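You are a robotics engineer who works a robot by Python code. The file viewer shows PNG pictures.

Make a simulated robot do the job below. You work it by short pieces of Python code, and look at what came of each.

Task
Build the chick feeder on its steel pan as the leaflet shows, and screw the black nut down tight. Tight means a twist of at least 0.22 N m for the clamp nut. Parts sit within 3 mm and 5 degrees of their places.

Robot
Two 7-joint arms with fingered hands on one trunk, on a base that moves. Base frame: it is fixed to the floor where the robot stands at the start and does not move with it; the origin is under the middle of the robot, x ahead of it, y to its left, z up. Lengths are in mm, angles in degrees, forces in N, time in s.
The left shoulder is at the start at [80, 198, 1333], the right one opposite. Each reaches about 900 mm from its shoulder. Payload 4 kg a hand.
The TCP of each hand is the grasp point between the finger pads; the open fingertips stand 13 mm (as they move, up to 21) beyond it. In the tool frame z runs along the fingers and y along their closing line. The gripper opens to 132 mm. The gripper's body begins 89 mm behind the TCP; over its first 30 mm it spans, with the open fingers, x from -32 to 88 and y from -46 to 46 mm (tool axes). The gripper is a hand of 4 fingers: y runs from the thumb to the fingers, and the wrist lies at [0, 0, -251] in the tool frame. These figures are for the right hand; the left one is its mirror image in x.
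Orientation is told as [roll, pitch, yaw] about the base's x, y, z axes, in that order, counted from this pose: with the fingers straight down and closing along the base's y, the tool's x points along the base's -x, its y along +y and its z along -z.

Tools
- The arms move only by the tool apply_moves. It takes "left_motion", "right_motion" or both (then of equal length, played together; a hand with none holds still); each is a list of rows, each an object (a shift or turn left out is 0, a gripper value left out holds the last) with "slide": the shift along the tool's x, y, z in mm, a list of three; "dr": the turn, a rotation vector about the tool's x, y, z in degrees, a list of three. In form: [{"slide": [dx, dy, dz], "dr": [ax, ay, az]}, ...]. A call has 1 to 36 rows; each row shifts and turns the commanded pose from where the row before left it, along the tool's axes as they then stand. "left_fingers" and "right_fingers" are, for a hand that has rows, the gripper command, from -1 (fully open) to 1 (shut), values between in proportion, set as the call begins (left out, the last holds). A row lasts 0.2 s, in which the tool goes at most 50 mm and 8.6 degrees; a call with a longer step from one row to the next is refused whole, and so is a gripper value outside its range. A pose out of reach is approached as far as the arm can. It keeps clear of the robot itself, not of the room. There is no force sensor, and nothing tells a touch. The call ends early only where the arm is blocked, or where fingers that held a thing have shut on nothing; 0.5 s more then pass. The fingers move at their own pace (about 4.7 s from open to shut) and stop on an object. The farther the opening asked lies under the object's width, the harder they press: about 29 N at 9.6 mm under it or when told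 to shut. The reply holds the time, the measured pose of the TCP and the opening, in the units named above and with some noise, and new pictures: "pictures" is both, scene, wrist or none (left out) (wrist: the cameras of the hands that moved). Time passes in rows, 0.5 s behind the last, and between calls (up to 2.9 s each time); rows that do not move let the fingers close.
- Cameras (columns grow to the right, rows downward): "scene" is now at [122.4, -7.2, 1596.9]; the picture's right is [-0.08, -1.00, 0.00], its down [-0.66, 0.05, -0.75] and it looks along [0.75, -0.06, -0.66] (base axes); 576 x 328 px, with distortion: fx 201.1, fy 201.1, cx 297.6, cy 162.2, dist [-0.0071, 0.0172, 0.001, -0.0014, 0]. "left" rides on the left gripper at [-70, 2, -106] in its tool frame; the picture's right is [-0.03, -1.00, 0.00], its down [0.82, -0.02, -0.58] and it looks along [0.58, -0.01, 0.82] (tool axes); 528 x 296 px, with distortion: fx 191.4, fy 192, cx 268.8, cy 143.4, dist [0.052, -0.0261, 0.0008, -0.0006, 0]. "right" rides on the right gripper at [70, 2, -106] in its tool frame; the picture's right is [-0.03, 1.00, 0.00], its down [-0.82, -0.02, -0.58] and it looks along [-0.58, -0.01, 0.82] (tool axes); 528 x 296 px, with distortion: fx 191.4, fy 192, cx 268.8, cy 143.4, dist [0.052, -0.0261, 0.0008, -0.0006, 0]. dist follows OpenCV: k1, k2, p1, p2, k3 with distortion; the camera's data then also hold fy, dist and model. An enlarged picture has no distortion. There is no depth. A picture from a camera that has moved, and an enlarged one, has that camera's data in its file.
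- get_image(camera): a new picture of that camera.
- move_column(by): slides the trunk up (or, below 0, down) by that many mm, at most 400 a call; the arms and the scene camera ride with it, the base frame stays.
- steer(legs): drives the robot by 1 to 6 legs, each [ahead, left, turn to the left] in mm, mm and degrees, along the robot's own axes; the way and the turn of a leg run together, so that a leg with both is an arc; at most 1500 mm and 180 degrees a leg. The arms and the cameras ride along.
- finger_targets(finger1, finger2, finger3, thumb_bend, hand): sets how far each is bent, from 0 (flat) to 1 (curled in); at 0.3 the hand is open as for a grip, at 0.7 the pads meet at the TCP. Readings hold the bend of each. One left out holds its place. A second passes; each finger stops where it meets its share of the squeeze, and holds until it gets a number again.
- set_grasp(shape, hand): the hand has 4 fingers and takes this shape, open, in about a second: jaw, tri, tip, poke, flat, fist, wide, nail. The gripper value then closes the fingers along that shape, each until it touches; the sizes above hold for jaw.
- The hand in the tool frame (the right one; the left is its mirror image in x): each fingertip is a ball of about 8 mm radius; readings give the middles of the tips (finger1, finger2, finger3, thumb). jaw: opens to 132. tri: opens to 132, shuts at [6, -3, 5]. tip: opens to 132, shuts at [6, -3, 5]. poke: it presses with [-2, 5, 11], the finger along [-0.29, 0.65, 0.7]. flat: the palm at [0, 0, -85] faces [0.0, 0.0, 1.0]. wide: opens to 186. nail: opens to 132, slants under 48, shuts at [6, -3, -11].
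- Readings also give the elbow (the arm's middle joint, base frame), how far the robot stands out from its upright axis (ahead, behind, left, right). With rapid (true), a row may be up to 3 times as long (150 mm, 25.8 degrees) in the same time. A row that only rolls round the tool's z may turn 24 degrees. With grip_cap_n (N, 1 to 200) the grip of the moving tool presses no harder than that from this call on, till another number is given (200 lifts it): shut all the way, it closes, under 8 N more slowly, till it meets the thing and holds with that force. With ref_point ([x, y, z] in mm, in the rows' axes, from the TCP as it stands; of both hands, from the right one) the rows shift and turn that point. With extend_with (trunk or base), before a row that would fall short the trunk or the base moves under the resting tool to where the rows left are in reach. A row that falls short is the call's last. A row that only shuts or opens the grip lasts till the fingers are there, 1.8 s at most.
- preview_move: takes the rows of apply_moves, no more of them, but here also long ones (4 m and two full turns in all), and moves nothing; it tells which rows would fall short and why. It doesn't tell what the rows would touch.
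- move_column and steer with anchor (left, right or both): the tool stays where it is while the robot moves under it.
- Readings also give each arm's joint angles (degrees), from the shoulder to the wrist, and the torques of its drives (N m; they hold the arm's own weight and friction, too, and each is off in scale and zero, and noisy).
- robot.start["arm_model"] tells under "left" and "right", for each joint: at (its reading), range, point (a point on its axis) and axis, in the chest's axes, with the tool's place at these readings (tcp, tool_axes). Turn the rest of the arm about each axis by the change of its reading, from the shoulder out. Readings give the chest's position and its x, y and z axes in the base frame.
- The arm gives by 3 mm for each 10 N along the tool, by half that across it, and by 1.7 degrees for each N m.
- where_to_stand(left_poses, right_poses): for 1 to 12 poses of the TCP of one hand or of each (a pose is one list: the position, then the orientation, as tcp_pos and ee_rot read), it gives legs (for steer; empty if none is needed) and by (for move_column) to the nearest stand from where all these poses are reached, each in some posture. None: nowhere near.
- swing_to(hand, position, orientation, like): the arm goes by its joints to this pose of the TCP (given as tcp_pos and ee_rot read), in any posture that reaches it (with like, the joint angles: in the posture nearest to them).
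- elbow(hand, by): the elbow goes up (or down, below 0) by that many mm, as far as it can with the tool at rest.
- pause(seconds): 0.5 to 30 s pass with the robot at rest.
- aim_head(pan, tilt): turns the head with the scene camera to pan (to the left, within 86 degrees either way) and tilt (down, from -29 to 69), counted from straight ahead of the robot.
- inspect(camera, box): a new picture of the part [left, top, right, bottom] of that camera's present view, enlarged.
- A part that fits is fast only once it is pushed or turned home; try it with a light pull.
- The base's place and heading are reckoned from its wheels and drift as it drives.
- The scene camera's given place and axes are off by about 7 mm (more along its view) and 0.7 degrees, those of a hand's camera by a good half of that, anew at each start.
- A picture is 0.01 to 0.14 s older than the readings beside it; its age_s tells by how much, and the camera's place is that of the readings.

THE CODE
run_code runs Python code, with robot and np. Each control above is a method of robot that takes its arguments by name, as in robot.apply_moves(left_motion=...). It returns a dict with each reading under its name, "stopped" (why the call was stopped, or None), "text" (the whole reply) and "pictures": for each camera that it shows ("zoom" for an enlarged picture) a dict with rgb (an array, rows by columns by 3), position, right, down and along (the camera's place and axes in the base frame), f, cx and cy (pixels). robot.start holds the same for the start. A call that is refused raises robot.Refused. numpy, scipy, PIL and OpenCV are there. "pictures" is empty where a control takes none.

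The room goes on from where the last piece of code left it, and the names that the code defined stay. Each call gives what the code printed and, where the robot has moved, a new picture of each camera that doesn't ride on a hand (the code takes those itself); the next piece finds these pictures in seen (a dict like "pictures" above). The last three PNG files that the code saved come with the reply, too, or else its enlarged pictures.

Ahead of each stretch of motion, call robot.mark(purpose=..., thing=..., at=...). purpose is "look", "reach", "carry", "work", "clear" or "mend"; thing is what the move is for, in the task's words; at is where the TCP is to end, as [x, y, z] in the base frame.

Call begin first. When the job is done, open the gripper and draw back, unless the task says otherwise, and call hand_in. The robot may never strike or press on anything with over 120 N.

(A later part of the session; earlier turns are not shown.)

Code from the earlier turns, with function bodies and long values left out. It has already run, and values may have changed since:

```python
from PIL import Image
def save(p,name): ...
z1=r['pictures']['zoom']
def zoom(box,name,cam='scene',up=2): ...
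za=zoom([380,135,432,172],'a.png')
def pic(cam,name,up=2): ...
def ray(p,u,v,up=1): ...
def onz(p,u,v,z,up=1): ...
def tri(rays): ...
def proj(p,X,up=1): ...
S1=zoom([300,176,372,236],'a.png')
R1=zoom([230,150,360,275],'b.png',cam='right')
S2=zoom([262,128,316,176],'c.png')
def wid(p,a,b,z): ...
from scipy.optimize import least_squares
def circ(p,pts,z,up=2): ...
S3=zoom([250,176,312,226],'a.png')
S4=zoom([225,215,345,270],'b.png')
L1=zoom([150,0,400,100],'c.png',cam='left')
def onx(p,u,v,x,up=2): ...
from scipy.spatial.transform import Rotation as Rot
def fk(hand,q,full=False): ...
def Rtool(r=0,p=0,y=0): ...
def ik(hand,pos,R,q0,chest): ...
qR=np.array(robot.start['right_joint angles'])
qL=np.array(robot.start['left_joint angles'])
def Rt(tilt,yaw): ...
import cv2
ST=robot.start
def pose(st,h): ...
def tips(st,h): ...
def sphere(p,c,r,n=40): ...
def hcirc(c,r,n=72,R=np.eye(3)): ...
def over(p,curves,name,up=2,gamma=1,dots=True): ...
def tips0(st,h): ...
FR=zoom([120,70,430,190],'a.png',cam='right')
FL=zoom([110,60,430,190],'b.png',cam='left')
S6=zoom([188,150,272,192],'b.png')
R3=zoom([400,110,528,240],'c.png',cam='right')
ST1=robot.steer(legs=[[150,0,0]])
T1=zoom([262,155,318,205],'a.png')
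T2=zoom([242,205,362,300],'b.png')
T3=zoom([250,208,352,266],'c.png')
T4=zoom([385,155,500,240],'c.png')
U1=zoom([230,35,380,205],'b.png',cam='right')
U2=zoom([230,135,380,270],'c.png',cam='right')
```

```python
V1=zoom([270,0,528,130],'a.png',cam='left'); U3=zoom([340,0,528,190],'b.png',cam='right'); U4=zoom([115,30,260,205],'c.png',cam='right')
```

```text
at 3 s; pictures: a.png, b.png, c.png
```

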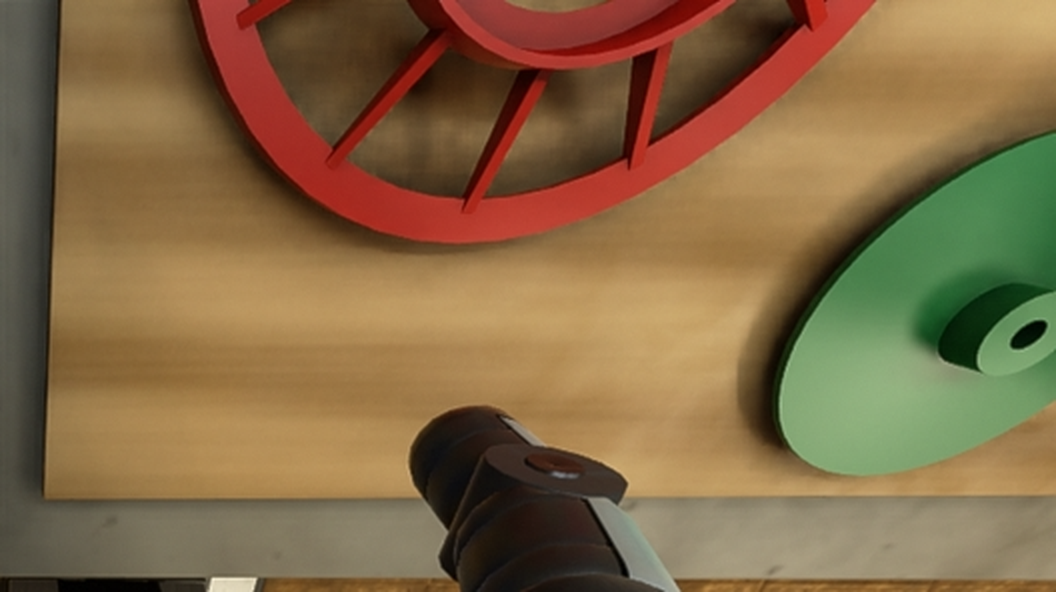

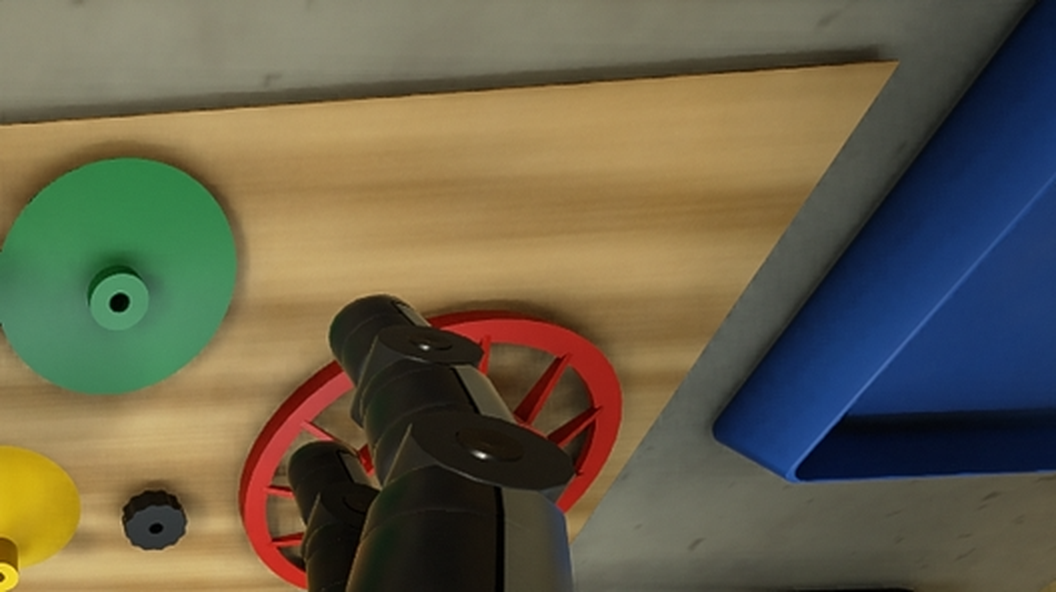

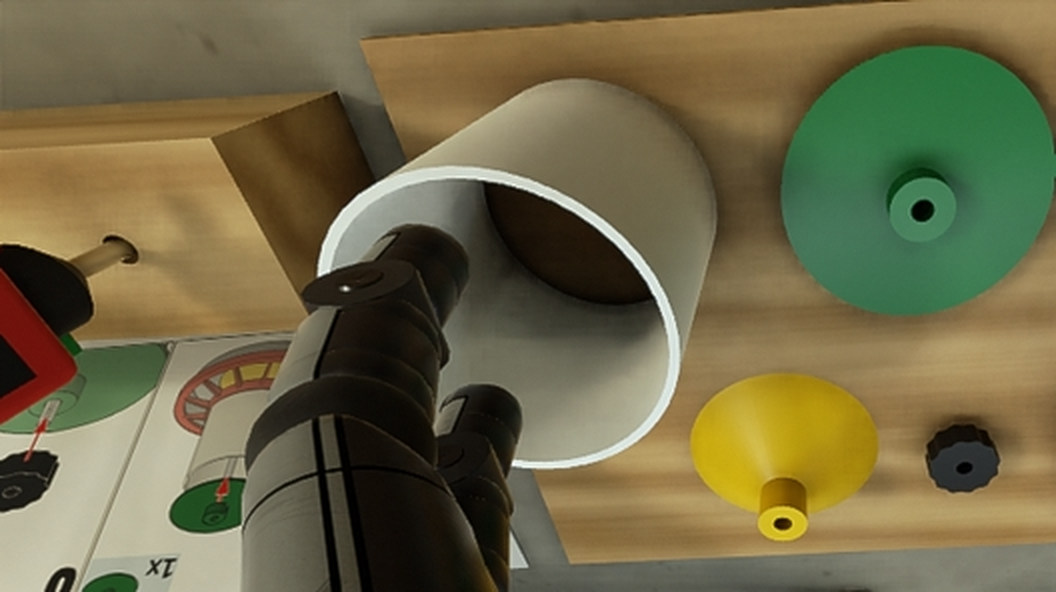

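```python
PAR={'scene':np.zeros(6),'left':np.zeros(6),'right':np.zeros(6),'odo':np.zeros(3)}
PRI={'scene':np.array([5,5,8,.5,.5,.5]),'left':np.array([3,3,5,.3,.3,.3]),'right':np.array([3,3,5,.3,.3,.3]),'odo':np.array([3,2,.2])}
OBS=[]
def fix(p,cam,Pm=None,old=False):
    Pm=Pm or PAR
    e=Pm[cam];M=np.array([p['right'],p['down'],p['along']],float).T
    o=np.array(p['position'],float)+M@e[:3];M=M@Rot.from_rotvec(np.radians(e[3:])).as_matrix()
    if old:
        Rz=Rot.from_euler('z',Pm['odo'][2],degrees=True).as_matrix();o=Rz@o+[*Pm['odo'][:2],0];M=Rz@M
    q=dict(p);q.update(position=o,right=M[:,0],down=M[:,1],along=M[:,2]);return q
def rays(q,uv,up=2):
    uv=(np.atleast_2d(np.array(uv,float))+.5)/up-.5
    d=np.outer((uv[:,0]-q['cx'])/q['f'],q['right'])+np.outer((uv[:,1]-q['cy'])/q['f'],q['down'])+q['along']
    return np.array(q['position']),d/np.linalg.norm(d,axis=1)[:,None]
def o_pt(p,cam,uv,fn,old=False,s=.6,tag=''):
    if isinstance(fn,str): tag=fn;fn=(lambda Pm,n=fn:Pm[n])
    def f(Pm):
        q=fix(p,cam,Pm,old);o,d=rays(q,uv);return np.cross(fn(Pm)-o,d[0])/s
    OBS.append((cam+' '+tag,f,s))
def o_circ(p,cam,uv,fn,old=False,s=.8,tag=''):
    def f(Pm):
        q=fix(p,cam,Pm,old);o,d=rays(q,uv);x,y,z,r=fn(Pm);X=o+d*((z-o[2])/d[:,2])[:,None]
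        v=X[:,:2]-[x,y];n=np.linalg.norm(v,axis=1);k=np.abs(d[:,2])/np.sqrt(d[:,2]**2+((v/n[:,None]*d[:,:2]).sum(1))**2)
        return (n-r)*k/s
    OBS.append((cam+' '+tag,f,s))
def o_ball(p,cam,uv,c,s=.8):
    def f(Pm):
        q=fix(p,cam,Pm);o,d=rays(q,uv);return (np.linalg.norm(np.cross(c-o,d),axis=1)-Pm['rb'][0])/s
    OBS.append((cam+' ball',f,s))
def solve(show=True):
    ks=list(PAR);ix=np.cumsum([0]+[len(PAR[k]) for k in ks])
    un=lambda x:{k:x[ix[i]:ix[i+1]] for i,k in enumerate(ks)}
    def F(x):
        Pm=un(x);return np.concatenate([f(Pm) for _,f,_ in OBS]+[Pm[k]/PRI[k] for k in PRI])
    s=least_squares(F,np.concatenate([np.array(PAR[k],float) for k in ks]),loss='soft_l1',f_scale=2)
    PAR.update(un(s.x));sd=un(np.sqrt(np.abs(np.diag(np.linalg.pinv(s.jac.T@s.jac)))))
    if show:
        for k in ks:print(k,PAR[k],'+-',sd[k])
        print([(t,round(float(np.abs(f(PAR)).max()*sg),1)) for t,f,sg in OBS if np.abs(f(PAR)).max()*sg>1])
PAR.update(rb=[8.],lid=[570,-160,908],cone=[720,-220,926],nut=[717,-128,894],bz=[870],bFL=[505,146],bBL=[800,146],bBR=[800,-340],
  pan=[975,-20],panz=[860,892,1050,95],ring=[698,21],ringz=[882,100,903,56,890,45],tube=[588,-292,978,51],coner=[871,52],lidr=[885,56],leafTL=[720,-360,1180],leafTR=[720,-708,1190])
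t=tips0(ST,'right')
for i,uv in {3:[(120,181),(150,190),(166,208),(171,230)],2:[(185,344),(210,351),(223,372)],0:[(925,159),(895,169),(877,190),(873,207)],1:[(865,327),(840,335),(823,362)]}.items(): o_ball(FR,'right',uv,t[i])
for i,uv in {1:(1018,346),0:(1042,461)}.items(): o_pt(S4,'scene',uv,lambda Pm,c=t[i]:c,s=1,tag='tip')
t=tips0(ST,'left')
for i,uv in {1:[(95,151),(130,160),(152,180),(159,200)],0:[(165,329),(195,340),(209,365)],2:[(940,177),(905,188),(884,218)],3:[(868,346),(840,355),(824,382)]}.items(): o_ball(FL,'left',uv,t[i])
for i,uv in {2:(331,359),3:(323,474)}.items(): o_pt(S4,'scene',uv,lambda Pm,c=t[i]:c,s=1,tag='tip')
for h,i,uv in [('right',1,(915,408)),('right',0,(942,541)),('left',2,(106,421)),('left',3,(100,555))]: o_pt(T3,'scene',uv,lambda Pm,c=tips0(ST1,h)[i]:c,s=1,tag='tip')
for n,a,b,c,d in [('lid',(489,442),(561,220),(959.5,583),(528,199)),('cone',(570.5,89.5),(391.5,521),(1044,125.5),(384,521.5)),('nut',(340,164),(616,429),(780,203.5),(571,464))]:
    o_pt(S1,'scene',a,n,True);o_pt(R1,'right',b,n,True);o_pt(T3,'scene',c,n);o_pt(U1,'right',d,n)
o_pt(V1,'left',(1028,334),'lid')
bc=lambda n:(lambda Pm:np.r_[Pm[n],Pm['bz']])
for p,c,uv,n,old in [(L1,'left',(615,25),'bFL',1),(R3,'right',(768,134),'bFL',1),(T2,'scene',(207,629),'bFL',0),(V1,'left',(44,499),'bFL',0),(U3,'right',(899,61),'bFL',0),
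  (S3,'scene',(220,132),'bBL',1),(T3,'scene',(31,118),'bBL',0),(S1,'scene',(812,3),'bBR',1),(U2,'right',(68,274),'bBR',0)]: o_pt(p,c,uv,bc(n),old,tag=n)
rim=lambda Pm:(*Pm['pan'],Pm['panz'][1],Pm['panz'][3])
o_circ(S2,'scene',[(324,420),(560,262),(798,410),(560,568),(400,530),(730,515)],rim,True,tag='rim')
o_circ(T1,'scene',[(325,400),(575,206),(820,385),(570,574),(400,531),(740,517),(400,263),(740,252)],rim,tag='rim')
o_circ(U2,'right',[(558,475),(600,419),(680,381),(760,371),(600,532),(690,549)],rim,tag='rim')
rb=lambda Pm:np.r_[Pm['pan'],Pm['panz'][0]];rt=lambda Pm:np.r_[Pm['pan'],Pm['panz'][2]]
o_pt(S2,'scene',(564,457),rb,True,tag='rb');o_pt(T1,'scene',(574,425),rb,tag='rb');o_pt(U2,'right',(712,424),rb,tag='rb')
o_pt(S2,'scene',(543,71),rt,True,tag='rt');o_pt(T1,'scene',(556.5,65),rt,tag='rt')
ro=lambda Pm:(*Pm['ring'],*Pm['ringz'][:2]);rc=lambda Pm:(*Pm['ring'],*Pm['ringz'][2:4]);rs=lambda Pm:(*Pm['ring'],*Pm['ringz'][4:6])
o_circ(S3,'scene',[(283,320),(580,84),(871,290),(575,551)],ro,True,tag='ro');o_circ(T3,'scene',[(91,335),(380,72),(648,315),(370,597)],ro,tag='ro')
o_circ(V1,'left',[(460,244),(600,212),(720,150)],ro,tag='ro');o_circ(U3,'right',[(622,405),(495,319)],ro,tag='ro')
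o_circ(S3,'scene',[(406,270),(580,131),(741,262),(575,394)],rc,True,tag='rc');o_circ(T3,'scene',[(207,290),(370,139),(525,280),(365,434)],rc,tag='rc');o_circ(V1,'left',[(555,69),(660,45)],rc,tag='rc')
o_circ(S3,'scene',[(447,290),(706,285),(580,182)],rs,True,tag='rs');o_circ(T3,'scene',[(245,305),(492,298),(370,186)],rs,tag='rs')
tt=lambda Pm:Pm['tube'];tb=lambda Pm:(*Pm['tube'][:2],Pm['bz'][0],Pm['tube'][3])
o_circ(R1,'right',[(40,393),(120,398),(220,432),(270,475),(282,510),(255,552)],tt,True,tag='tt');o_circ(S1,'scene',[(777,178),(750,210),(741,245),(760,300),(803,343)],tt,True,tag='tt')
o_circ(U4,'right',[(318,265),(455,166),(600,219),(681,355),(555,469)],tt,tag='tt');o_circ(R1,'right',[(30,123),(70,85),(145,69),(230,88),(290,130)],tb,True,tag='tb');o_circ(U4,'right',[(575,79),(670,122),(717,210)],tb,tag='tb')
cb=lambda Pm:(*Pm['cone'][:2],*Pm['coner']);lb=lambda Pm:(*Pm['lid'][:2],*Pm['lidr'])
o_circ(S1,'scene',[(436,165),(465,228),(572,272),(650,245),(680,190)],cb,True,tag='cb');o_circ(U2,'right',[(225,120),(348,26),(470,118)],cb,tag='cb');o_circ(R1,'right',[(305,346),(390,322),(470,340),(510,385)],cb,True,tag='cb')
o_circ(S1,'scene',[(336,460),(470,344),(636,480),(500,601)],lb,True,tag='lb');o_circ(R1,'right',[(392,180),(560,58),(722,160),(545,284)],lb,True,tag='lb');o_circ(U1,'right',[(383,185),(535,29),(665,150),(515,308)],lb,tag='lb')
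o_pt(za,'scene',(110,39),'leafTL',True);o_pt(T4,'scene',(196,120),'leafTL');o_pt(T4,'scene',(974,31),'leafTR');o_pt(z1,'scene',(941,54),'leafTR',True,s=2)
solve()
```

```text
scene [-2.04 -6.89 11.64 -0.31 -0.26  0.55] +- [1.6  1.64 1.4  0.13 0.13 0.11]
left [ 1.89  3.26  6.23 -0.34  0.11 -0.07] +- [0.65 0.87 1.01 0.27 0.17 0.15]
right [-1.89  0.99 -1.4  -0.23  0.1   0.19] +- [0.49 0.7  1.1  0.13 0.13 0.1 ]
odo [0.09 1.12 0.  ] +- [0.49 0.81 0.06]
rb [8.3] +- [0.54]
lid [ 586.28 -157.47  895.91] +- [0.65 0.43 1.48]
cone [ 731.05 -217.51  923.74] +- [1.21 0.64 1.7 ]
nut [ 728.72 -123.21  889.54] +- [1.19 0.58 1.81]
bz [869.49] +- [1.45]
bFL [505.62 147.38] +- [0.71 0.56]
bBL [802.63 159.8 ] +- [1.19 0.93]
bBR [ 821.9  -356.72] +- [1.52 1.15]
pan [974.09 -13.18] +- [1.87 0.92]
panz [ 862.92  890.33 1049.03   94.66] +- [2.2  2.08 1.79 0.37]
ring [704.09  28.7 ] +- [0.77 0.53]
ringz [881.73  99.7  903.68  55.93 891.08  43.87] +- [1.52 0.39 1.54 0.34 1.85 0.43]
tube [ 591.29 -292.36  979.06   50.72] +- [0.83 0.7  1.32 0.38]
coner [870.49  51.39] +- [1.81 0.4 ]
lidr [880.12  55.56] +- [1.58 0.32]
leafTL [ 798.2  -394.91 1119.62] +- [4.11 2.77 3.68]
leafTR [ 830.76 -825.22 1115.27] +- [ 9.02 12.89  8.33]
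[('scene tip', 2.1), ('scene rim', 1.0), ('left ro', 1.4), ('right tt', 1.1)]
at 3 s; pictures: none, as the robot has not moved
```

```python
q=fix(T3,'scene')
sp=[(357,94),(475,110),(572,177),(619,283),(604,408),(518,513),(385,567),(246,545),(148,459),(114,338),(151,220),(240,133)]
X=np.array([onz(q,u,v,883,2) for u,v in sp]);c=X.mean(0);print(c,np.degrees(np.arctan2(X[:,1]-c[1],X[:,0]-c[0]))%30)
print('left wall',onz(fix(S6,'scene'),22,141,858,2),'blue tray',tri([ray(fix(U3,'right'),795,480,2),ray(fix(R3,'right'),672,558,2)]))
print('black tray',tri([ray(fix(S2,'scene'),225,408,2),ray(fix(T1,'scene'),222,385,2)]))
def RL(tilt,yaw): return Rot.from_euler('z',yaw,degrees=True).as_matrix()@Rot.from_euler('y',-tilt,degrees=True).as_matrix()@Rtool(0,0,180)
chest=np.array(ST1['chest position'])
for yaw in (-15,-30,-45,-60,-75,-90):
    R=RL(40,yaw);q0=qL+[0,0,0,0,0,0,180+yaw];s=''
    for p in ([704,29,896],[680,240,1000],[680,35,1110],[680,35,919]):
        q0,e=ik('left',np.array(p)-R@[-18,0,5],R,q0,chest);s+=f'{q0.round(0)} {e:.0f} | '
    print('L',yaw,s)
for yaw in (-15,0,15,30,45,60):
    R=Rt(40,yaw);q0=qR.copy();s=''
    for p in ([731,-217,914],[680,35,1125],[680,35,917]):
        q0,e=ik('right',np.array(p)-R@[18,0,5],R,q0,chest);s+=f'{q0.round(0)} {e:.0f} | '
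    print('R',yaw,s)
```

```text
[703.36  28.59 883.  ] [1.72 1.82 1.52 1.95 1.8  1.95 1.84 1.73 1.91 1.7  1.81 1.79]
left wall [1068.05  546.75  858.  ] blue tray (array([685.11, 196.59, 908.61]), [np.float64(0.8449041442757392), np.float64(0.8449041442756986)])
black tray (array([973.53, 118.85, 899.75]), [np.float64(0.6909370394050214), np.float64(0.6909370394050434)])
L -15 [-22. -26.  57.  65. 157.  67.  80.] 0 | [ 15. -11.  24. 111. 164. 109.  31.] 0 | [-22.  -4.  40. 107. 129. 129.  48.] 0 | [-22. -11.  20. 101. 151.  84.  73.] 0 | 
L -30 [-16.   9. -12. 111. 164.  83.  53.] 8 | [ 19.  14. -12. 127. 164. 125.   9.] 10 | [-15.  21.  -4. 132. 134. 142.  26.] 0 | [-15.   6. -12. 119. 164.  88.  50.] 0 | 
L -45 [-15.  13. -12. 111. 164.  96.  34.] 38 | [ 23.  19. -12. 121. 164. 138. -13.] 13 | [ -9.  23.  -5. 129. 145. 146.  12.] 0 | [-13.  10. -12. 118. 164. 101.  31.] 29 | 
L -60 [-11.  19. -12. 107. 164. 111.  11.] 57 | [ 25.  24. -12. 112. 164. 147. -33.] 2 | [ -5.  26.  -5. 123. 151. 153.  -6.] 0 | [ -9.  16. -12. 114. 164. 116.   8.] 46 | 
L -75 [ -7.  25. -12.  99. 164. 125. -14.] 61 | [ 25.  21.   5.  93. 152. 164. -61.] 0 | [ -2.  24.   9. 108. 150. 164. -28.] 0 | [ -5.  22. -12. 106. 164. 130. -16.] 47 | 
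L -90 [ -4.  31. -12.  89. 164. 134. -37.] 51 | [ 23.   9.  47.  51. 148. 164. -81.] 0 | [ -1.  10.  47.  72. 152. 164. -46.] 0 | [ -3.  27. -12.  96. 164. 139. -38.] 34 | 
R -15 [ -3. -23.  53.  72. 146.  74.  89.] 0 | [-42. -12.  80.  56. 105. 122.  92.] 0 | [-42. -14.  56.  55. 119.  91. 122.] 0 | 
R 0 [  3. -25.  54.  71. 162.  72.  67.] 0 | [-38. -18.  81.  64. 119. 114.  82.] 0 | [-38. -21.  58.  62. 132.  80. 108.] 0 | 
R 15 [  7.  11. -12. 114. 164.  92.  43.] 17 | [-33.  17.  14. 117. 115. 139.  46.] 0 | [-33.   5.  -2. 108. 143.  87.  82.] 0 | 
R 30 [  9.  16. -12. 112. 164. 106.  22.] 42 | [-26.  21.   6. 122. 128. 140.  34.] 0 | [-26.   8.  -8. 112. 158.  85.  62.] 0 | 
R 45 [ 13.  22. -12. 106. 164. 120.  -2.] 54 | [-20.  24.   2. 123. 141. 143.  20.] 0 | [-23.  12. -12. 113. 164.  92.  42.] 18 | 
R 60 [ 17.  28. -12.  97. 164. 132. -25.] 50 | [-15.  27.   0. 118. 150. 147.   5.] 0 | [-20.  17. -12. 111. 164. 106.  21.] 42 |
at 3 s; pictures: none, as the robot has not moved
```

```python
Rz=lambda a:Rot.from_euler('z',a,degrees=True).as_matrix()
def RR(tilt,tdir,spin): return Rz(tdir)@Rot.from_euler('y',-tilt,degrees=True).as_matrix()@Rz(spin-tdir)@np.diag([-1.,1,-1])
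def W(p,tilt=0,tdir=0,spin=0,ref=(0,0,0)): return np.r_[np.array(p,float)-RR(tilt,tdir,spin)@np.array(ref,float),tilt,tdir,spin]
NOW=ST1
CUR={'left':np.r_[NOW['left_tcp_pos'],0,-13.2,0],'right':np.r_[NOW['right_tcp_pos'],0,0,0]}
CMD={h:pose(NOW,h) for h in CUR}
def dense(ws,blend):
    ws=[np.array(w,float) for w in ws];out=[];a=ws[0]
    lin=lambda a,b:[a+(b-a)*t for t in np.linspace(0,1,40)]
    for i in range(1,len(ws)-1):
        b=blend[i-1] if hasattr(blend,'__len__') else blend
        l0=np.linalg.norm((ws[i]-ws[i-1])[:3])+1e-6;l1=np.linalg.norm((ws[i+1]-ws[i])[:3])+1e-6
        p=ws[i]+(ws[i-1]-ws[i])*min(.5,b/l0);q=ws[i]+(ws[i+1]-ws[i])*min(.5,b/l1)
        out+=lin(a,p)+[(1-t)**2*p+2*t*(1-t)*ws[i]+t*t*q for t in np.linspace(0,1,20)];a=q
    return np.array(out+lin(a,ws[-1]))
def cost(D,v,w):
    Rs=Rot.from_matrix([RR(*d[3:]) for d in D]);da=np.degrees((Rs[:-1].inv()*Rs[1:]).magnitude())
    return np.r_[0,np.cumsum(np.maximum(np.linalg.norm(np.diff(D[:,:3],axis=0),axis=1)/v,da/w)+1e-9)]
def profile(L):
    n=1
    while True:
        s=np.array([min(1,(i+1)/2.5,(n-i)/3) for i in range(n)])
        if s.sum()>=L: return np.cumsum(s)/s.sum()
        n+=1
def plan(paths,v=35,w=8,blend=30,meas=()):
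    Ds={h:dense([CUR[h]]+list(ws),blend) for h,ws in paths.items()};Cs={h:cost(D,v,w) for h,D in Ds.items()}
    u=profile(max(c[-1] for c in Cs.values()));out={}
    for h,D in Ds.items():
        S=np.array([np.interp(u*Cs[h][-1],Cs[h],D[:,k]) for k in range(6)]).T
        p,R=pose(NOW,h) if h in meas else CMD[h];rows=[]
        for s in S:
            R2=RR(*s[3:]);rows.append({'slide':(R.T@(s[:3]-p)).round(3).tolist(),'dr':np.degrees(Rot.from_matrix(R.T@R2).as_rotvec()).round(4).tolist()});p,R=s[:3],R2
        out[h]=(rows,S)
    return out
def err(h):
    p,R=pose(NOW,h);return p-CMD[h][0],np.degrees(Rot.from_matrix(R@CMD[h][1].T).as_rotvec())
def rep(h):
    print(h,'pos',NOW[h+'_tcp_pos'],'err',*err(h),'gap',NOW[h+'_finger_gap'],'\n   q',NOW[h+'_joint angles'],'tq',NOW[h+'_joint torques'],'\n   tips',NOW[h+'_fingertips'])
def go(left=None,right=None,gl=None,gr=None,v=35,w=8,blend=30,preview=False,meas=(),**kw):
    global NOW
    pl=plan({h:x for h,x in(('left',left),('right',right)) if x is not None},v,w,blend,meas)
    a={h+'_motion':pl[h][0] for h in pl}
    if preview:
        print('rows',[len(x) for x in a.values()],robot.preview_move(**a)['text']);return pl
    if gl is not None:a['left_fingers']=float(np.clip(1-gl/66,-1,1))
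    if gr is not None:a['right_fingers']=float(np.clip(1-gr/66,-1,1))
    NOW=robot.apply_moves(**a,**kw)
    for h in pl: CUR[h]=pl[h][1][-1].copy();CMD[h]=(CUR[h][:3].copy(),RR(*CUR[h][3:]))
    print('t',NOW['time'],'stopped',NOW['stopped'],'chest',NOW['chest position'])
    for h in pl: rep(h)
    if NOW['stopped']: print(NOW['text']); raise RuntimeError('stopped')
PL=(-18,0,5);PR=(18,0,5)
wl=W([697,31,945],40,-13.2,166.8,PL); wr=W([770,-170,1060],55,0,0,PR)
pl=go(left=[wl],right=[wr],preview=True)
for h in pl:
    q0=np.array(NOW[h+'_joint angles'])
    for s in pl[h][1][::3]:
        q0,e=ik(h,s[:3],RR(*s[3:]),q0,chest);print(h,s,q0.round(0),round(e,1))
```

```text
rows [24, 24] every row is in reach
left fingertips at the last pose, as now bent (base frame): [[677.0, -41.0, 946.0], [704.0, -47.0, 970.0], [738.0, 97.0, 970.0], [711.0, 103.0, 947.0]]
right fingertips at the last pose, as now bent (base frame): [[768.0, -96.0, 1061.0], [788.0, -96.0, 1091.0], [788.0, -244.0, 1091.0], [768.0, -244.0, 1061.0]]
left [ 579.54  167.35 1034.05    0.72  -13.2     3.01] [  -5.  -38.   93.   60.  114.  155. -148.] 0.0
left [ 595.95  149.53 1024.59    5.77  -13.2    24.04] [  -7.  -31.   79.   73.  116.  153. -123.] 0.0
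left [ 613.53  130.43 1014.45   11.17  -13.2    46.58] [ -9. -25.  65.  84. 121. 147. -93.] 0.0
left [ 631.11  111.34 1004.32   16.58  -13.2    69.12] [-12. -20.  53.  92. 128. 138. -62.] 0.0
left [648.69  92.24 994.18  21.98 -13.2   91.66] [-14. -16.  43.  97. 134. 128. -30.] 0.0
left [666.27  73.14 984.05  27.39 -13.2  114.21] [-17. -13.  35. 100. 139. 116.   2.] 0.0
left [683.85  54.05 973.91  32.79 -13.2  136.75] [-19. -11.  29. 101. 144. 105.  32.] 0.0
left [701.44  34.95 963.78  38.2  -13.2  159.29] [-22.  -9.  24. 101. 147.  93.  63.] 0.0
right [ 565.47 -202.8  1037.24    0.99    0.      0.  ] [  1. -40.  90.  68. 106. 163.  15.] 0.0
right [ 592.54 -198.59 1042.43    7.93    0.      0.  ] [  0. -33.  80.  78. 112. 157.  22.] 0.0
right [ 621.54 -194.07 1047.98   15.36    0.      0.  ] [ -1. -28.  70.  86. 120. 148.  31.] 0.0
right [ 650.55 -189.56 1053.54   22.79    0.      0.  ] [ -1. -23.  61.  92. 128. 137.  40.] 0.0
right [ 679.55 -185.05 1059.09   30.23    0.      0.  ] [ -2. -20.  55.  96. 135. 125.  48.] 0.0
right [ 708.55 -180.53 1064.65   37.66    0.      0.  ] [ -3. -18.  49.  98. 141. 112.  56.] 0.0
right [ 737.56 -176.02 1070.2    45.09    0.      0.  ] [ -4. -16.  44.  99. 147. 100.  62.] 0.0
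right [ 766.56 -171.5  1075.76   52.52    0.      0.  ] [ -4. -14.  40.  99. 151.  86.  69.] 0.0
at 3 s; pictures: scene
```

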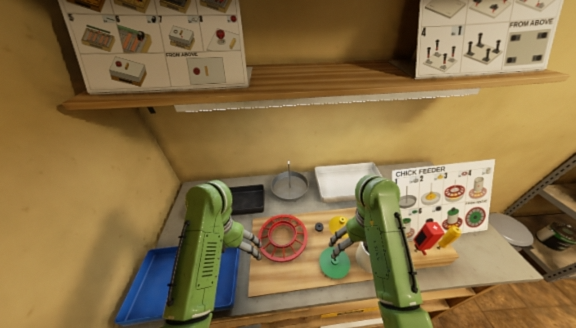

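```python
wr=W([775,-145,1060],55,0,0,PR)
robot.mark(purpose='reach',thing='red ring of the chick feeder',at=wl[:3].round().tolist())
go(left=[wl],right=[wr],gr=46)
ST2=NOW
pl2=pic('left','a.png'); pr2=pic('right','b.png')
```

```text
t 9.0 stopped None chest [150.8, -0.7, 1377.9]
left pos [704.5, 28.4, 960.9] err [-2.8  -0.19  0.5 ] [ 0.25  0.04 -0.31] gap 132.0 
   q [-22.6, -8.7, 23.3, 100.5, 147.2, 89.8, 71.8] tq [-0.03, 8.51, 9.53, 7.84, -0.09, -0.53, 0.05] 
   tips [[-18.7, 74.6, 4.7], [17.9, 73.3, 4.6], [18.1, -73.6, 4.9], [-17.5, -74.7, 5.3]]
right pos [778.8, -145.5, 1078.9] err [-2.43 -0.5   1.29] [ 0.   0.  -0.2] gap 46.2 
   q [-8.7, -9.5, 34.8, 100.2, 147.9, 84.1, 73.5] tq [0.26, 13.06, 8.09, 6.04, -0.2, -0.69, 0.02] 
   tips [[17.7, 29.6, 4.8], [-18.1, 29.5, 4.9], [-17.7, -29.7, 5.2], [18.6, -31.1, 5.2]]
at 9 s; pictures: scene, a.png, b.png
```

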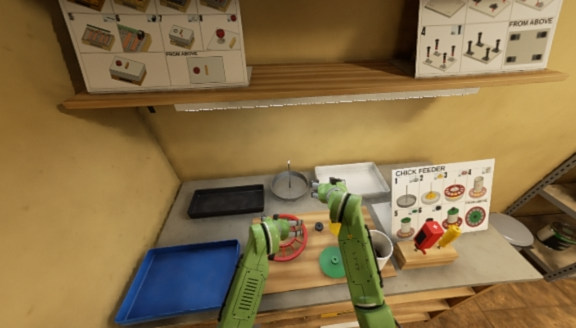

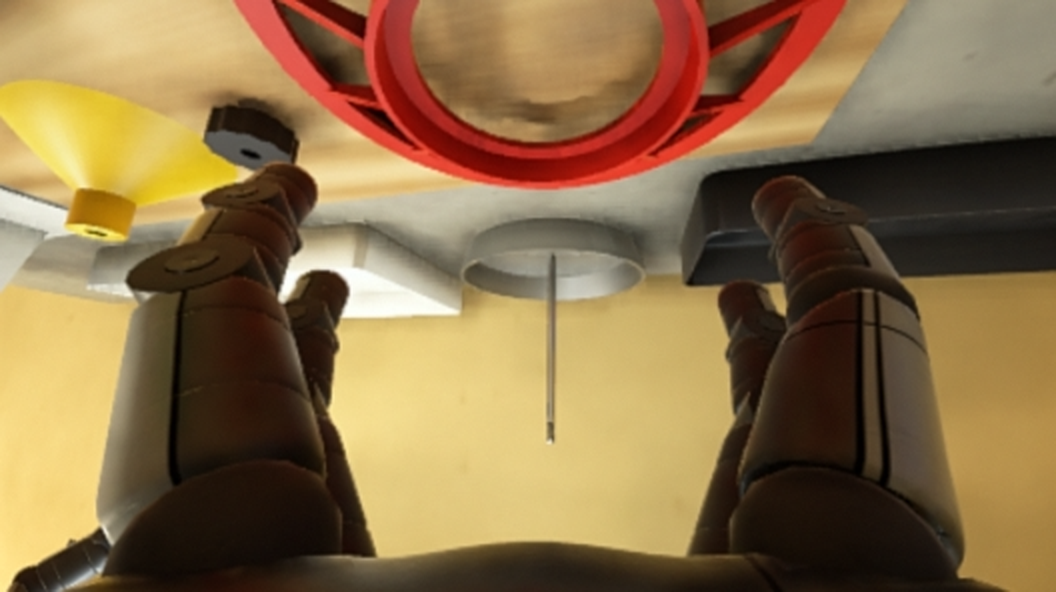

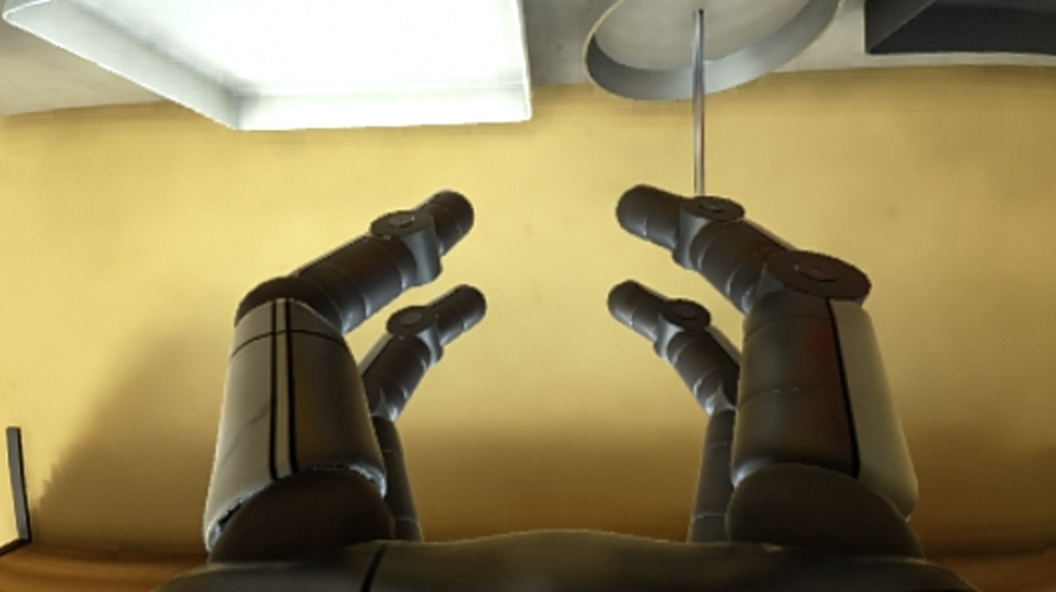

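```python
V2=zoom([130,0,410,110],'a.png',cam='left'); V3=zoom([215,100,335,230],'b.png',cam='left'); U5=zoom([280,0,430,100],'c.png',cam='right')
print(V2['age_s'],T3['age_s'],U1['age_s'],V1['age_s'],T3['position'],seen['scene']['position'],T3['along'],seen['scene']['along'])
print(proj(fix(V3,'left'),[rb(PAR),rt(PAR)],2),proj(fix(U5,'right'),[rb(PAR),rt(PAR)],2))
C=lambda t,n=72:hcirc(t[:3],t[3],n)
over(fix(V2,'left'),[C(f(PAR)) for f in (ro,rc,rs)],'a.png')
over(fix(V3,'left'),[C(rim(PAR),30)],'b.png');over(fix(U5,'right'),[C(rim(PAR),30)],'c.png')
```

```text
0.027 0.043 0.025 0.028 [ 274.3   -7.3 1644.3] [ 271.7   -7.5 1642. ] [ 0.75 -0.06 -0.66] [ 0.75 -0.06 -0.66]
[[530.39 121.77]
 [528.81 551.3 ]] [[496.45  27.29]
 [509.92 704.08]]
at 9 s; pictures: a.png, b.png, c.png
```

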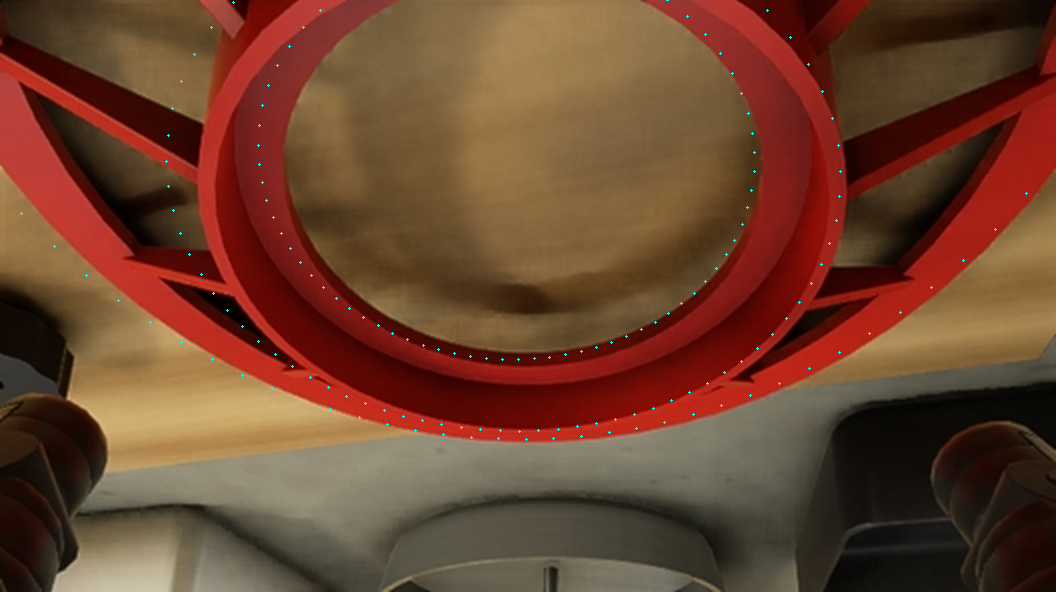

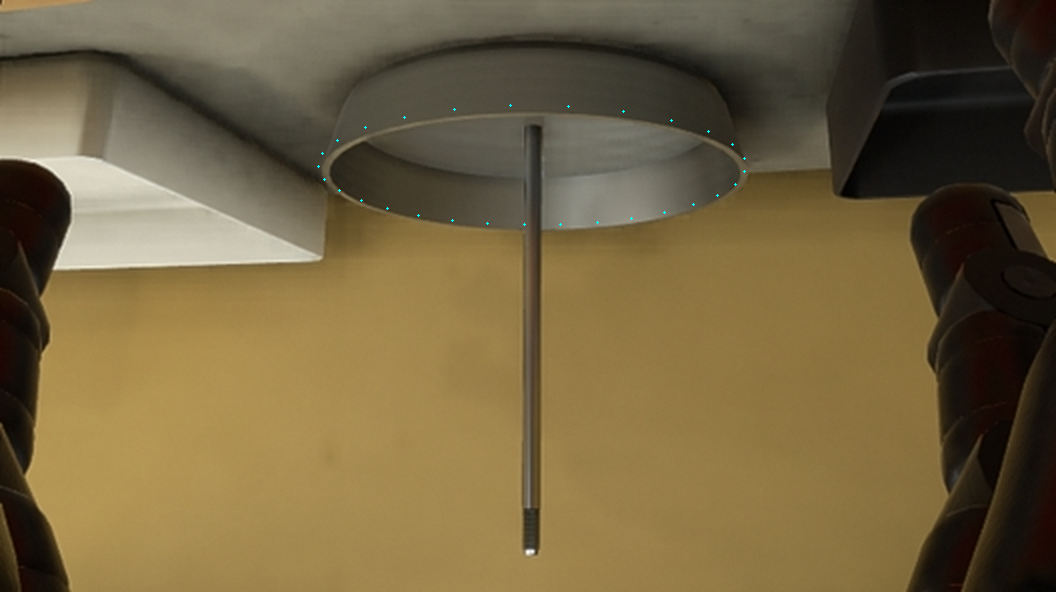

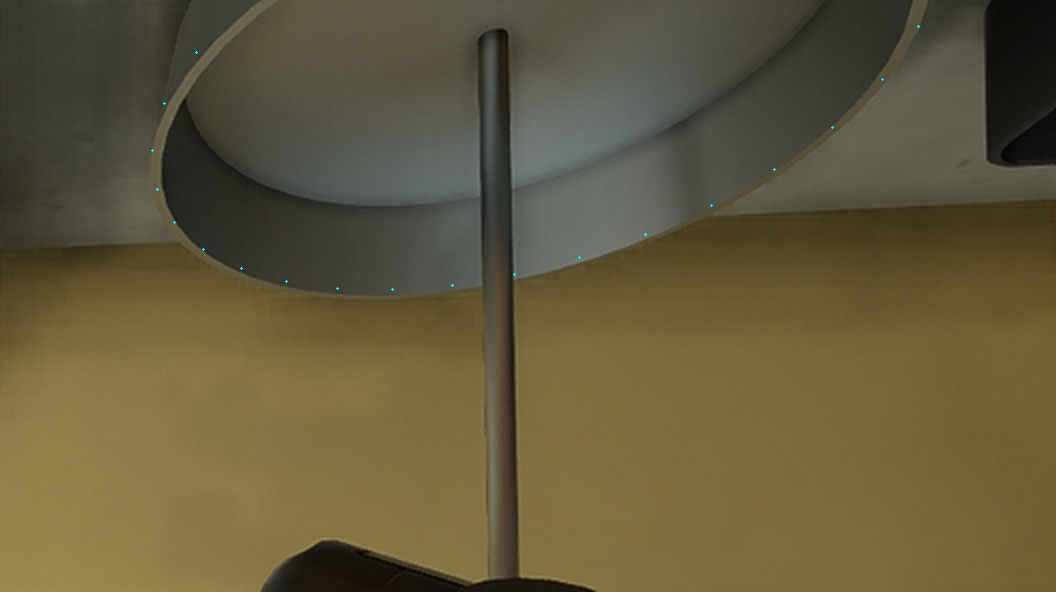

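```python
def key(p,cam): return cam[0]+'_%d_%d_%d'%tuple(np.round(p['position']))
def addview(p,cam):
    k=key(p,cam)
    if k not in PAR: PAR[k]=np.zeros(6);PRI[k]=np.array([.6,.6,.6,.12,.12,.12])*(0.6 if cam=='scene' else 1)
def fix(p,cam,Pm=None,old=False):
    Pm=Pm or PAR
    e=Pm[cam]+(0 if p.get('rigid') else Pm.get(key(p,cam),0));M=np.array([p['right'],p['down'],p['along']],float).T
    o=np.array(p['position'],float)+M@e[:3];M=M@cv2.Rodrigues(np.radians(e[3:]))[0]
    if old:
        R_=cv2.Rodrigues(np.radians([0,0,Pm['odo'][2]]))[0];o=R_@o+[*Pm['odo'][:2],0];M=R_@M
    q=dict(p);q.update(position=o,right=M[:,0],down=M[:,1],along=M[:,2]);return q
FR['rigid']=FL['rigid']=True
for p,c in [(R1,'right'),(U1,'right'),(U5,'right'),(L1,'left'),(V1,'left'),(V2,'left'),(S1,'scene'),(T1,'scene')]: addview(p,c)
o_circ(V2,'left',[(198,185),(225,75),(290,5),(847,180),(825,90),(765,10),(240,305),(805,305)],rc,tag='rc2')
o_circ(V2,'left',[(0,142),(135,283),(250,365),(900,315),(1050,183),(530,442)],ro,tag='ro2')
o_circ(V2,'left',[(285,170),(763,170),(520,366)],rs,tag='rs2')
o_circ(V3,'left',[(321,173),(748,172),(535,110),(560,231),(420,119),(660,123)],rim,tag='rim2')
o_pt(V3,'left',(533,126),rb,tag='rb2');o_pt(V3,'left',(530.5,556),rt,tag='rt2')
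o_circ(U5,'right',[(152,165),(370,299),(700,217),(927,3),(262,2),(200,58)],rim,tag='rim2');o_pt(U5,'right',(493,37),rb,tag='rb2')
V4=zoom([0,30,160,130],'a.png',cam='left');T5=zoom([265,155,345,205],'b.png');FR2=zoom([190,85,365,180],'c.png',cam='right');FR2['rigid']=True
solve()
over(fix(T5,'scene'),[sphere(fix(T5,'scene'),c,8,20) for c in tips(NOW,'right')],'b.png')
over(fix(FR2,'right'),[sphere(fix(FR2,'right'),c,8,20) for c in tips(NOW,'right')],'c.png')
print(proj(fix(V4,'left'),[PAR['nut'],PAR['cone']],2))
for p,h,st in [(FR,'right',ST),(U1,'right',ST1),(U5,'right',ST2),(FL,'left',ST),(V1,'left',ST1),(V2,'left',ST2)]:
    a,R=pose(st,h);print(R.T@(p['position']-a),(R.T@p['along']*100),(R.T@p['right']*100))
```

```text
scene [-2.61 -5.76 10.82 -0.17 -0.24  0.53] +- [1.53 1.57 1.42 0.12 0.12 0.11]
left [ 1.43  4.43  5.5   0.06  0.21 -0.41] +- [0.58 0.74 0.79 0.17 0.15 0.13]
right [-1.9   1.43 -1.98 -0.12  0.07  0.19] +- [0.53 0.64 0.91 0.13 0.14 0.1 ]
odo [-0.26  0.67  0.04] +- [0.71 1.04 0.09]
rb [8.02] +- [0.48]
lid [ 587.98 -157.86  894.02] +- [0.74 0.57 1.29]
cone [ 733.92 -218.41  921.82] +- [1.33 0.7  1.5 ]
nut [ 731.05 -123.38  887.8 ] +- [1.27 0.6  1.56]
bz [868.25] +- [1.24]
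bFL [506.31 148.32] +- [0.68 0.65]
bBL [804.67 160.44] +- [1.25 0.87]
bBR [ 825.35 -358.76] +- [1.66 1.22]
pan [975.61 -13.18] +- [1.61 0.74]
panz [ 863.03  890.81 1049.6    95.  ] +- [1.46 1.36 1.18 0.35]
ring [705.99  29.12] +- [0.77 0.51]
ringz [879.62 100.04 902.49  55.99 890.46  43.81] +- [1.16 0.39 1.19 0.31 1.38 0.37]
tube [ 592.72 -293.77  978.22   51.29] +- [0.93 0.9  1.14 0.4 ]
coner [868.38  51.8 ] +- [1.62 0.39]
lidr [878.27  55.98] +- [1.4  0.32]
leafTL [ 795.04 -392.62 1123.48] +- [4.32 2.98 3.71]
leafTR [ 825.09 -817.2  1121.27] +- [ 9.25 13.29  8.42]
r_342_-203_1094 [-0.02 -0.16  0.36  0.03 -0.01 -0.  ] +- [0.53 0.53 0.55 0.1  0.1  0.1 ]
r_492_-201_1142 [-0.59  0.45  0.17 -0.15 -0.04 -0.01] +- [0.57 0.54 0.51 0.1  0.09 0.09]
r_652_-143_1082 [-0.1  -0.19 -0.18  0.06 -0.01 -0.  ] +- [0.56 0.58 0.58 0.11 0.11 0.11]
l_498_172_1093 [ 0.06 -0.19 -0.16  0.04  0.01  0.  ] +- [0.54 0.57 0.58 0.12 0.12 0.12]
l_649_173_1141 [-0.45  0.17  0.12 -0.06 -0.1  -0.03] +- [0.58 0.54 0.57 0.11 0.11 0.11]
l_587_56_998 [-1.17  0.33 -0.55  0.01 -0.03 -0.1 ] +- [0.67 0.54 0.61 0.11 0.11 0.12]
s_122_-7_1597 [ 0.02 -0.07  0.05  0.    0.   -0.03] +- [0.35 0.35 0.34 0.05 0.06 0.07]
s_274_-7_1644 [-0.03  0.04 -0.03 -0.01 -0.01  0.05] +- [0.35 0.35 0.34 0.06 0.06 0.07]
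[('scene tip', 1.7), ('scene tip', 1.3), ('scene rim', 1.3), ('left ro', 1.6), ('right tb', 1.2), ('left ro2', 2.2)]
[[822.55 289.21]
 [391.07 506.38]]
[  70.29    0.86 -106.28] [-57.83  -1.59  81.57] [-2.37 99.97  0.28]
[  70.05    2.24 -105.14] [-57.81  -1.36  81.59] [-2.49 99.97 -0.1 ]
[  70.02    1.86 -105.41] [-57.82  -1.49  81.58] [-2.55 99.97  0.03]
[ -70.7    3.3 -107.1] [57.75 -1.25 81.63] [ -2.35 -99.98   0.13]
[ -70.95    2.49 -106.08] [57.59 -1.31 81.75] [ -2.48 -99.96   0.14]
[ -69.01   -0.03 -105.8 ] [57.84 -1.46 81.56] [ -2.47 -99.97  -0.05]
at 9 s; pictures: a.png, b.png, c.png
```

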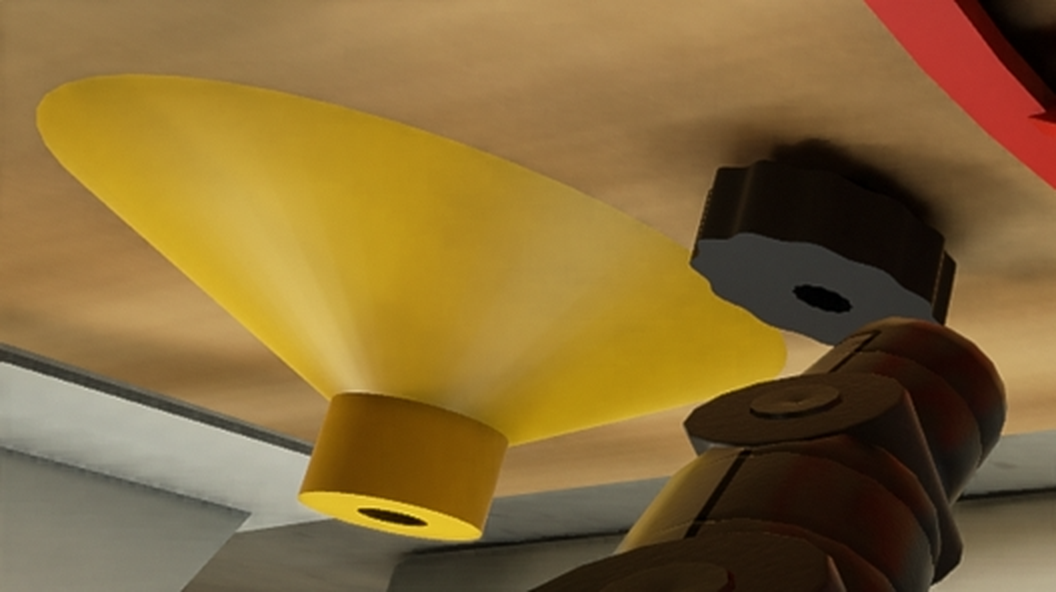

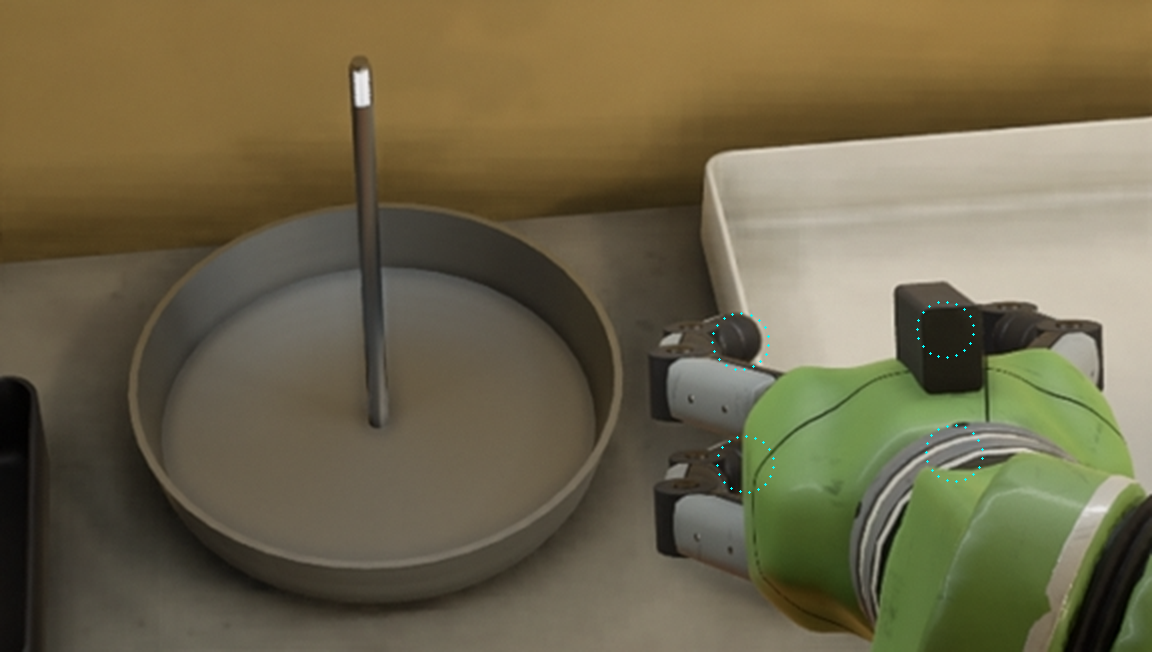

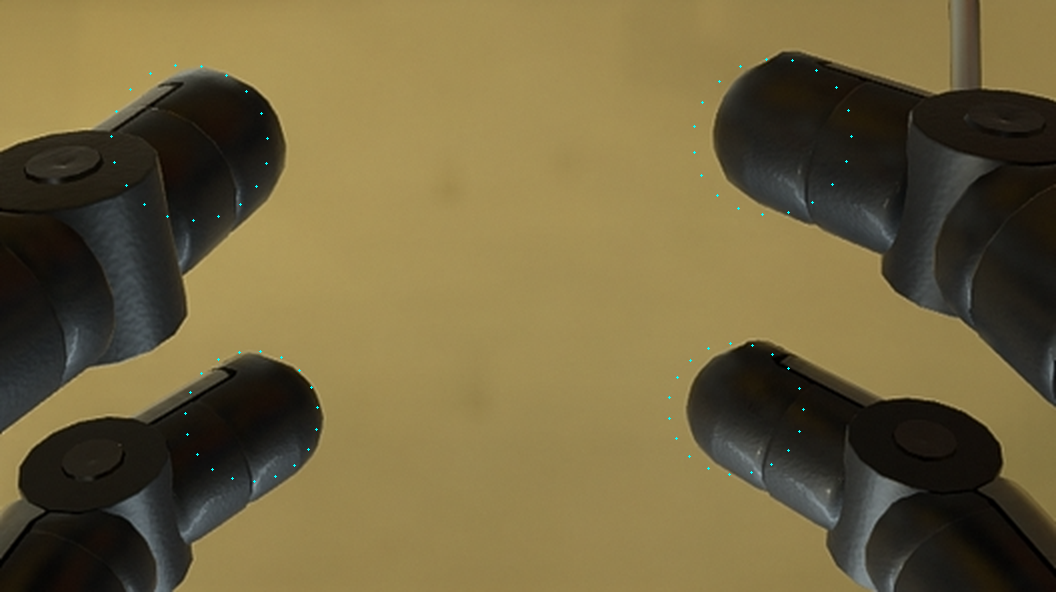

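```python
MNT={'left':(np.array([-70,1.7,-106.]),np.array([-.0247,-.9997,0]),np.array([.578,-.0143,.816])),'right':(np.array([70,1.7,-106.]),np.array([-.0247,.9997,0]),np.array([-.578,-.0143,.816]))}
def toolpose(p,h):
    t,r_,a=MNT[h];a=a/np.linalg.norm(a);M0=np.array([r_,np.cross(a,r_),a]).T;M=np.array([p['right'],p['down'],p['along']]).T
    R=Rot.from_matrix(M@M0.T).as_matrix();return np.array(p['position'])-R@t,R
for p,h,st in [(FR,'right',ST),(U1,'right',ST1),(U5,'right',ST2),(FL,'left',ST),(V1,'left',ST1),(V2,'left',ST2)]: print(h,toolpose(p,h)[0]-pose(st,h)[0])
B1=zoom([305,170,360,205],'a.png');B2=zoom([250,210,305,250],'b.png')
def line(a,b,n=12): return np.linspace(a,b,n)
for B,p,h,s,nm in [(B1,U5,'right',1,'a.png'),(B2,V2,'left',-1,'b.png')]:
    a,R=toolpose(p,h);cv=[line([0,0,z],[-70*s,0,z],15) for z in (-89,-119)]+[line([-32*s,-45,-100],[-32*s,45,-100],10)]
    over(fix(B,'scene'),[a+c@R.T for c in cv],nm,gamma=.7)
B3=zoom([0,230,110,296],'c.png',cam='left')
```

```text
right [-0.25 -1.06  0.3 ]
right [-0.04  0.63 -0.86]
right [ 0.47  0.08 -0.32]
left [0.76 1.83 1.06]
left [ 1.22  0.95 -0.11]
left [1.29 1.51 0.57]
at 9 s; pictures: a.png, b.png, c.png
```

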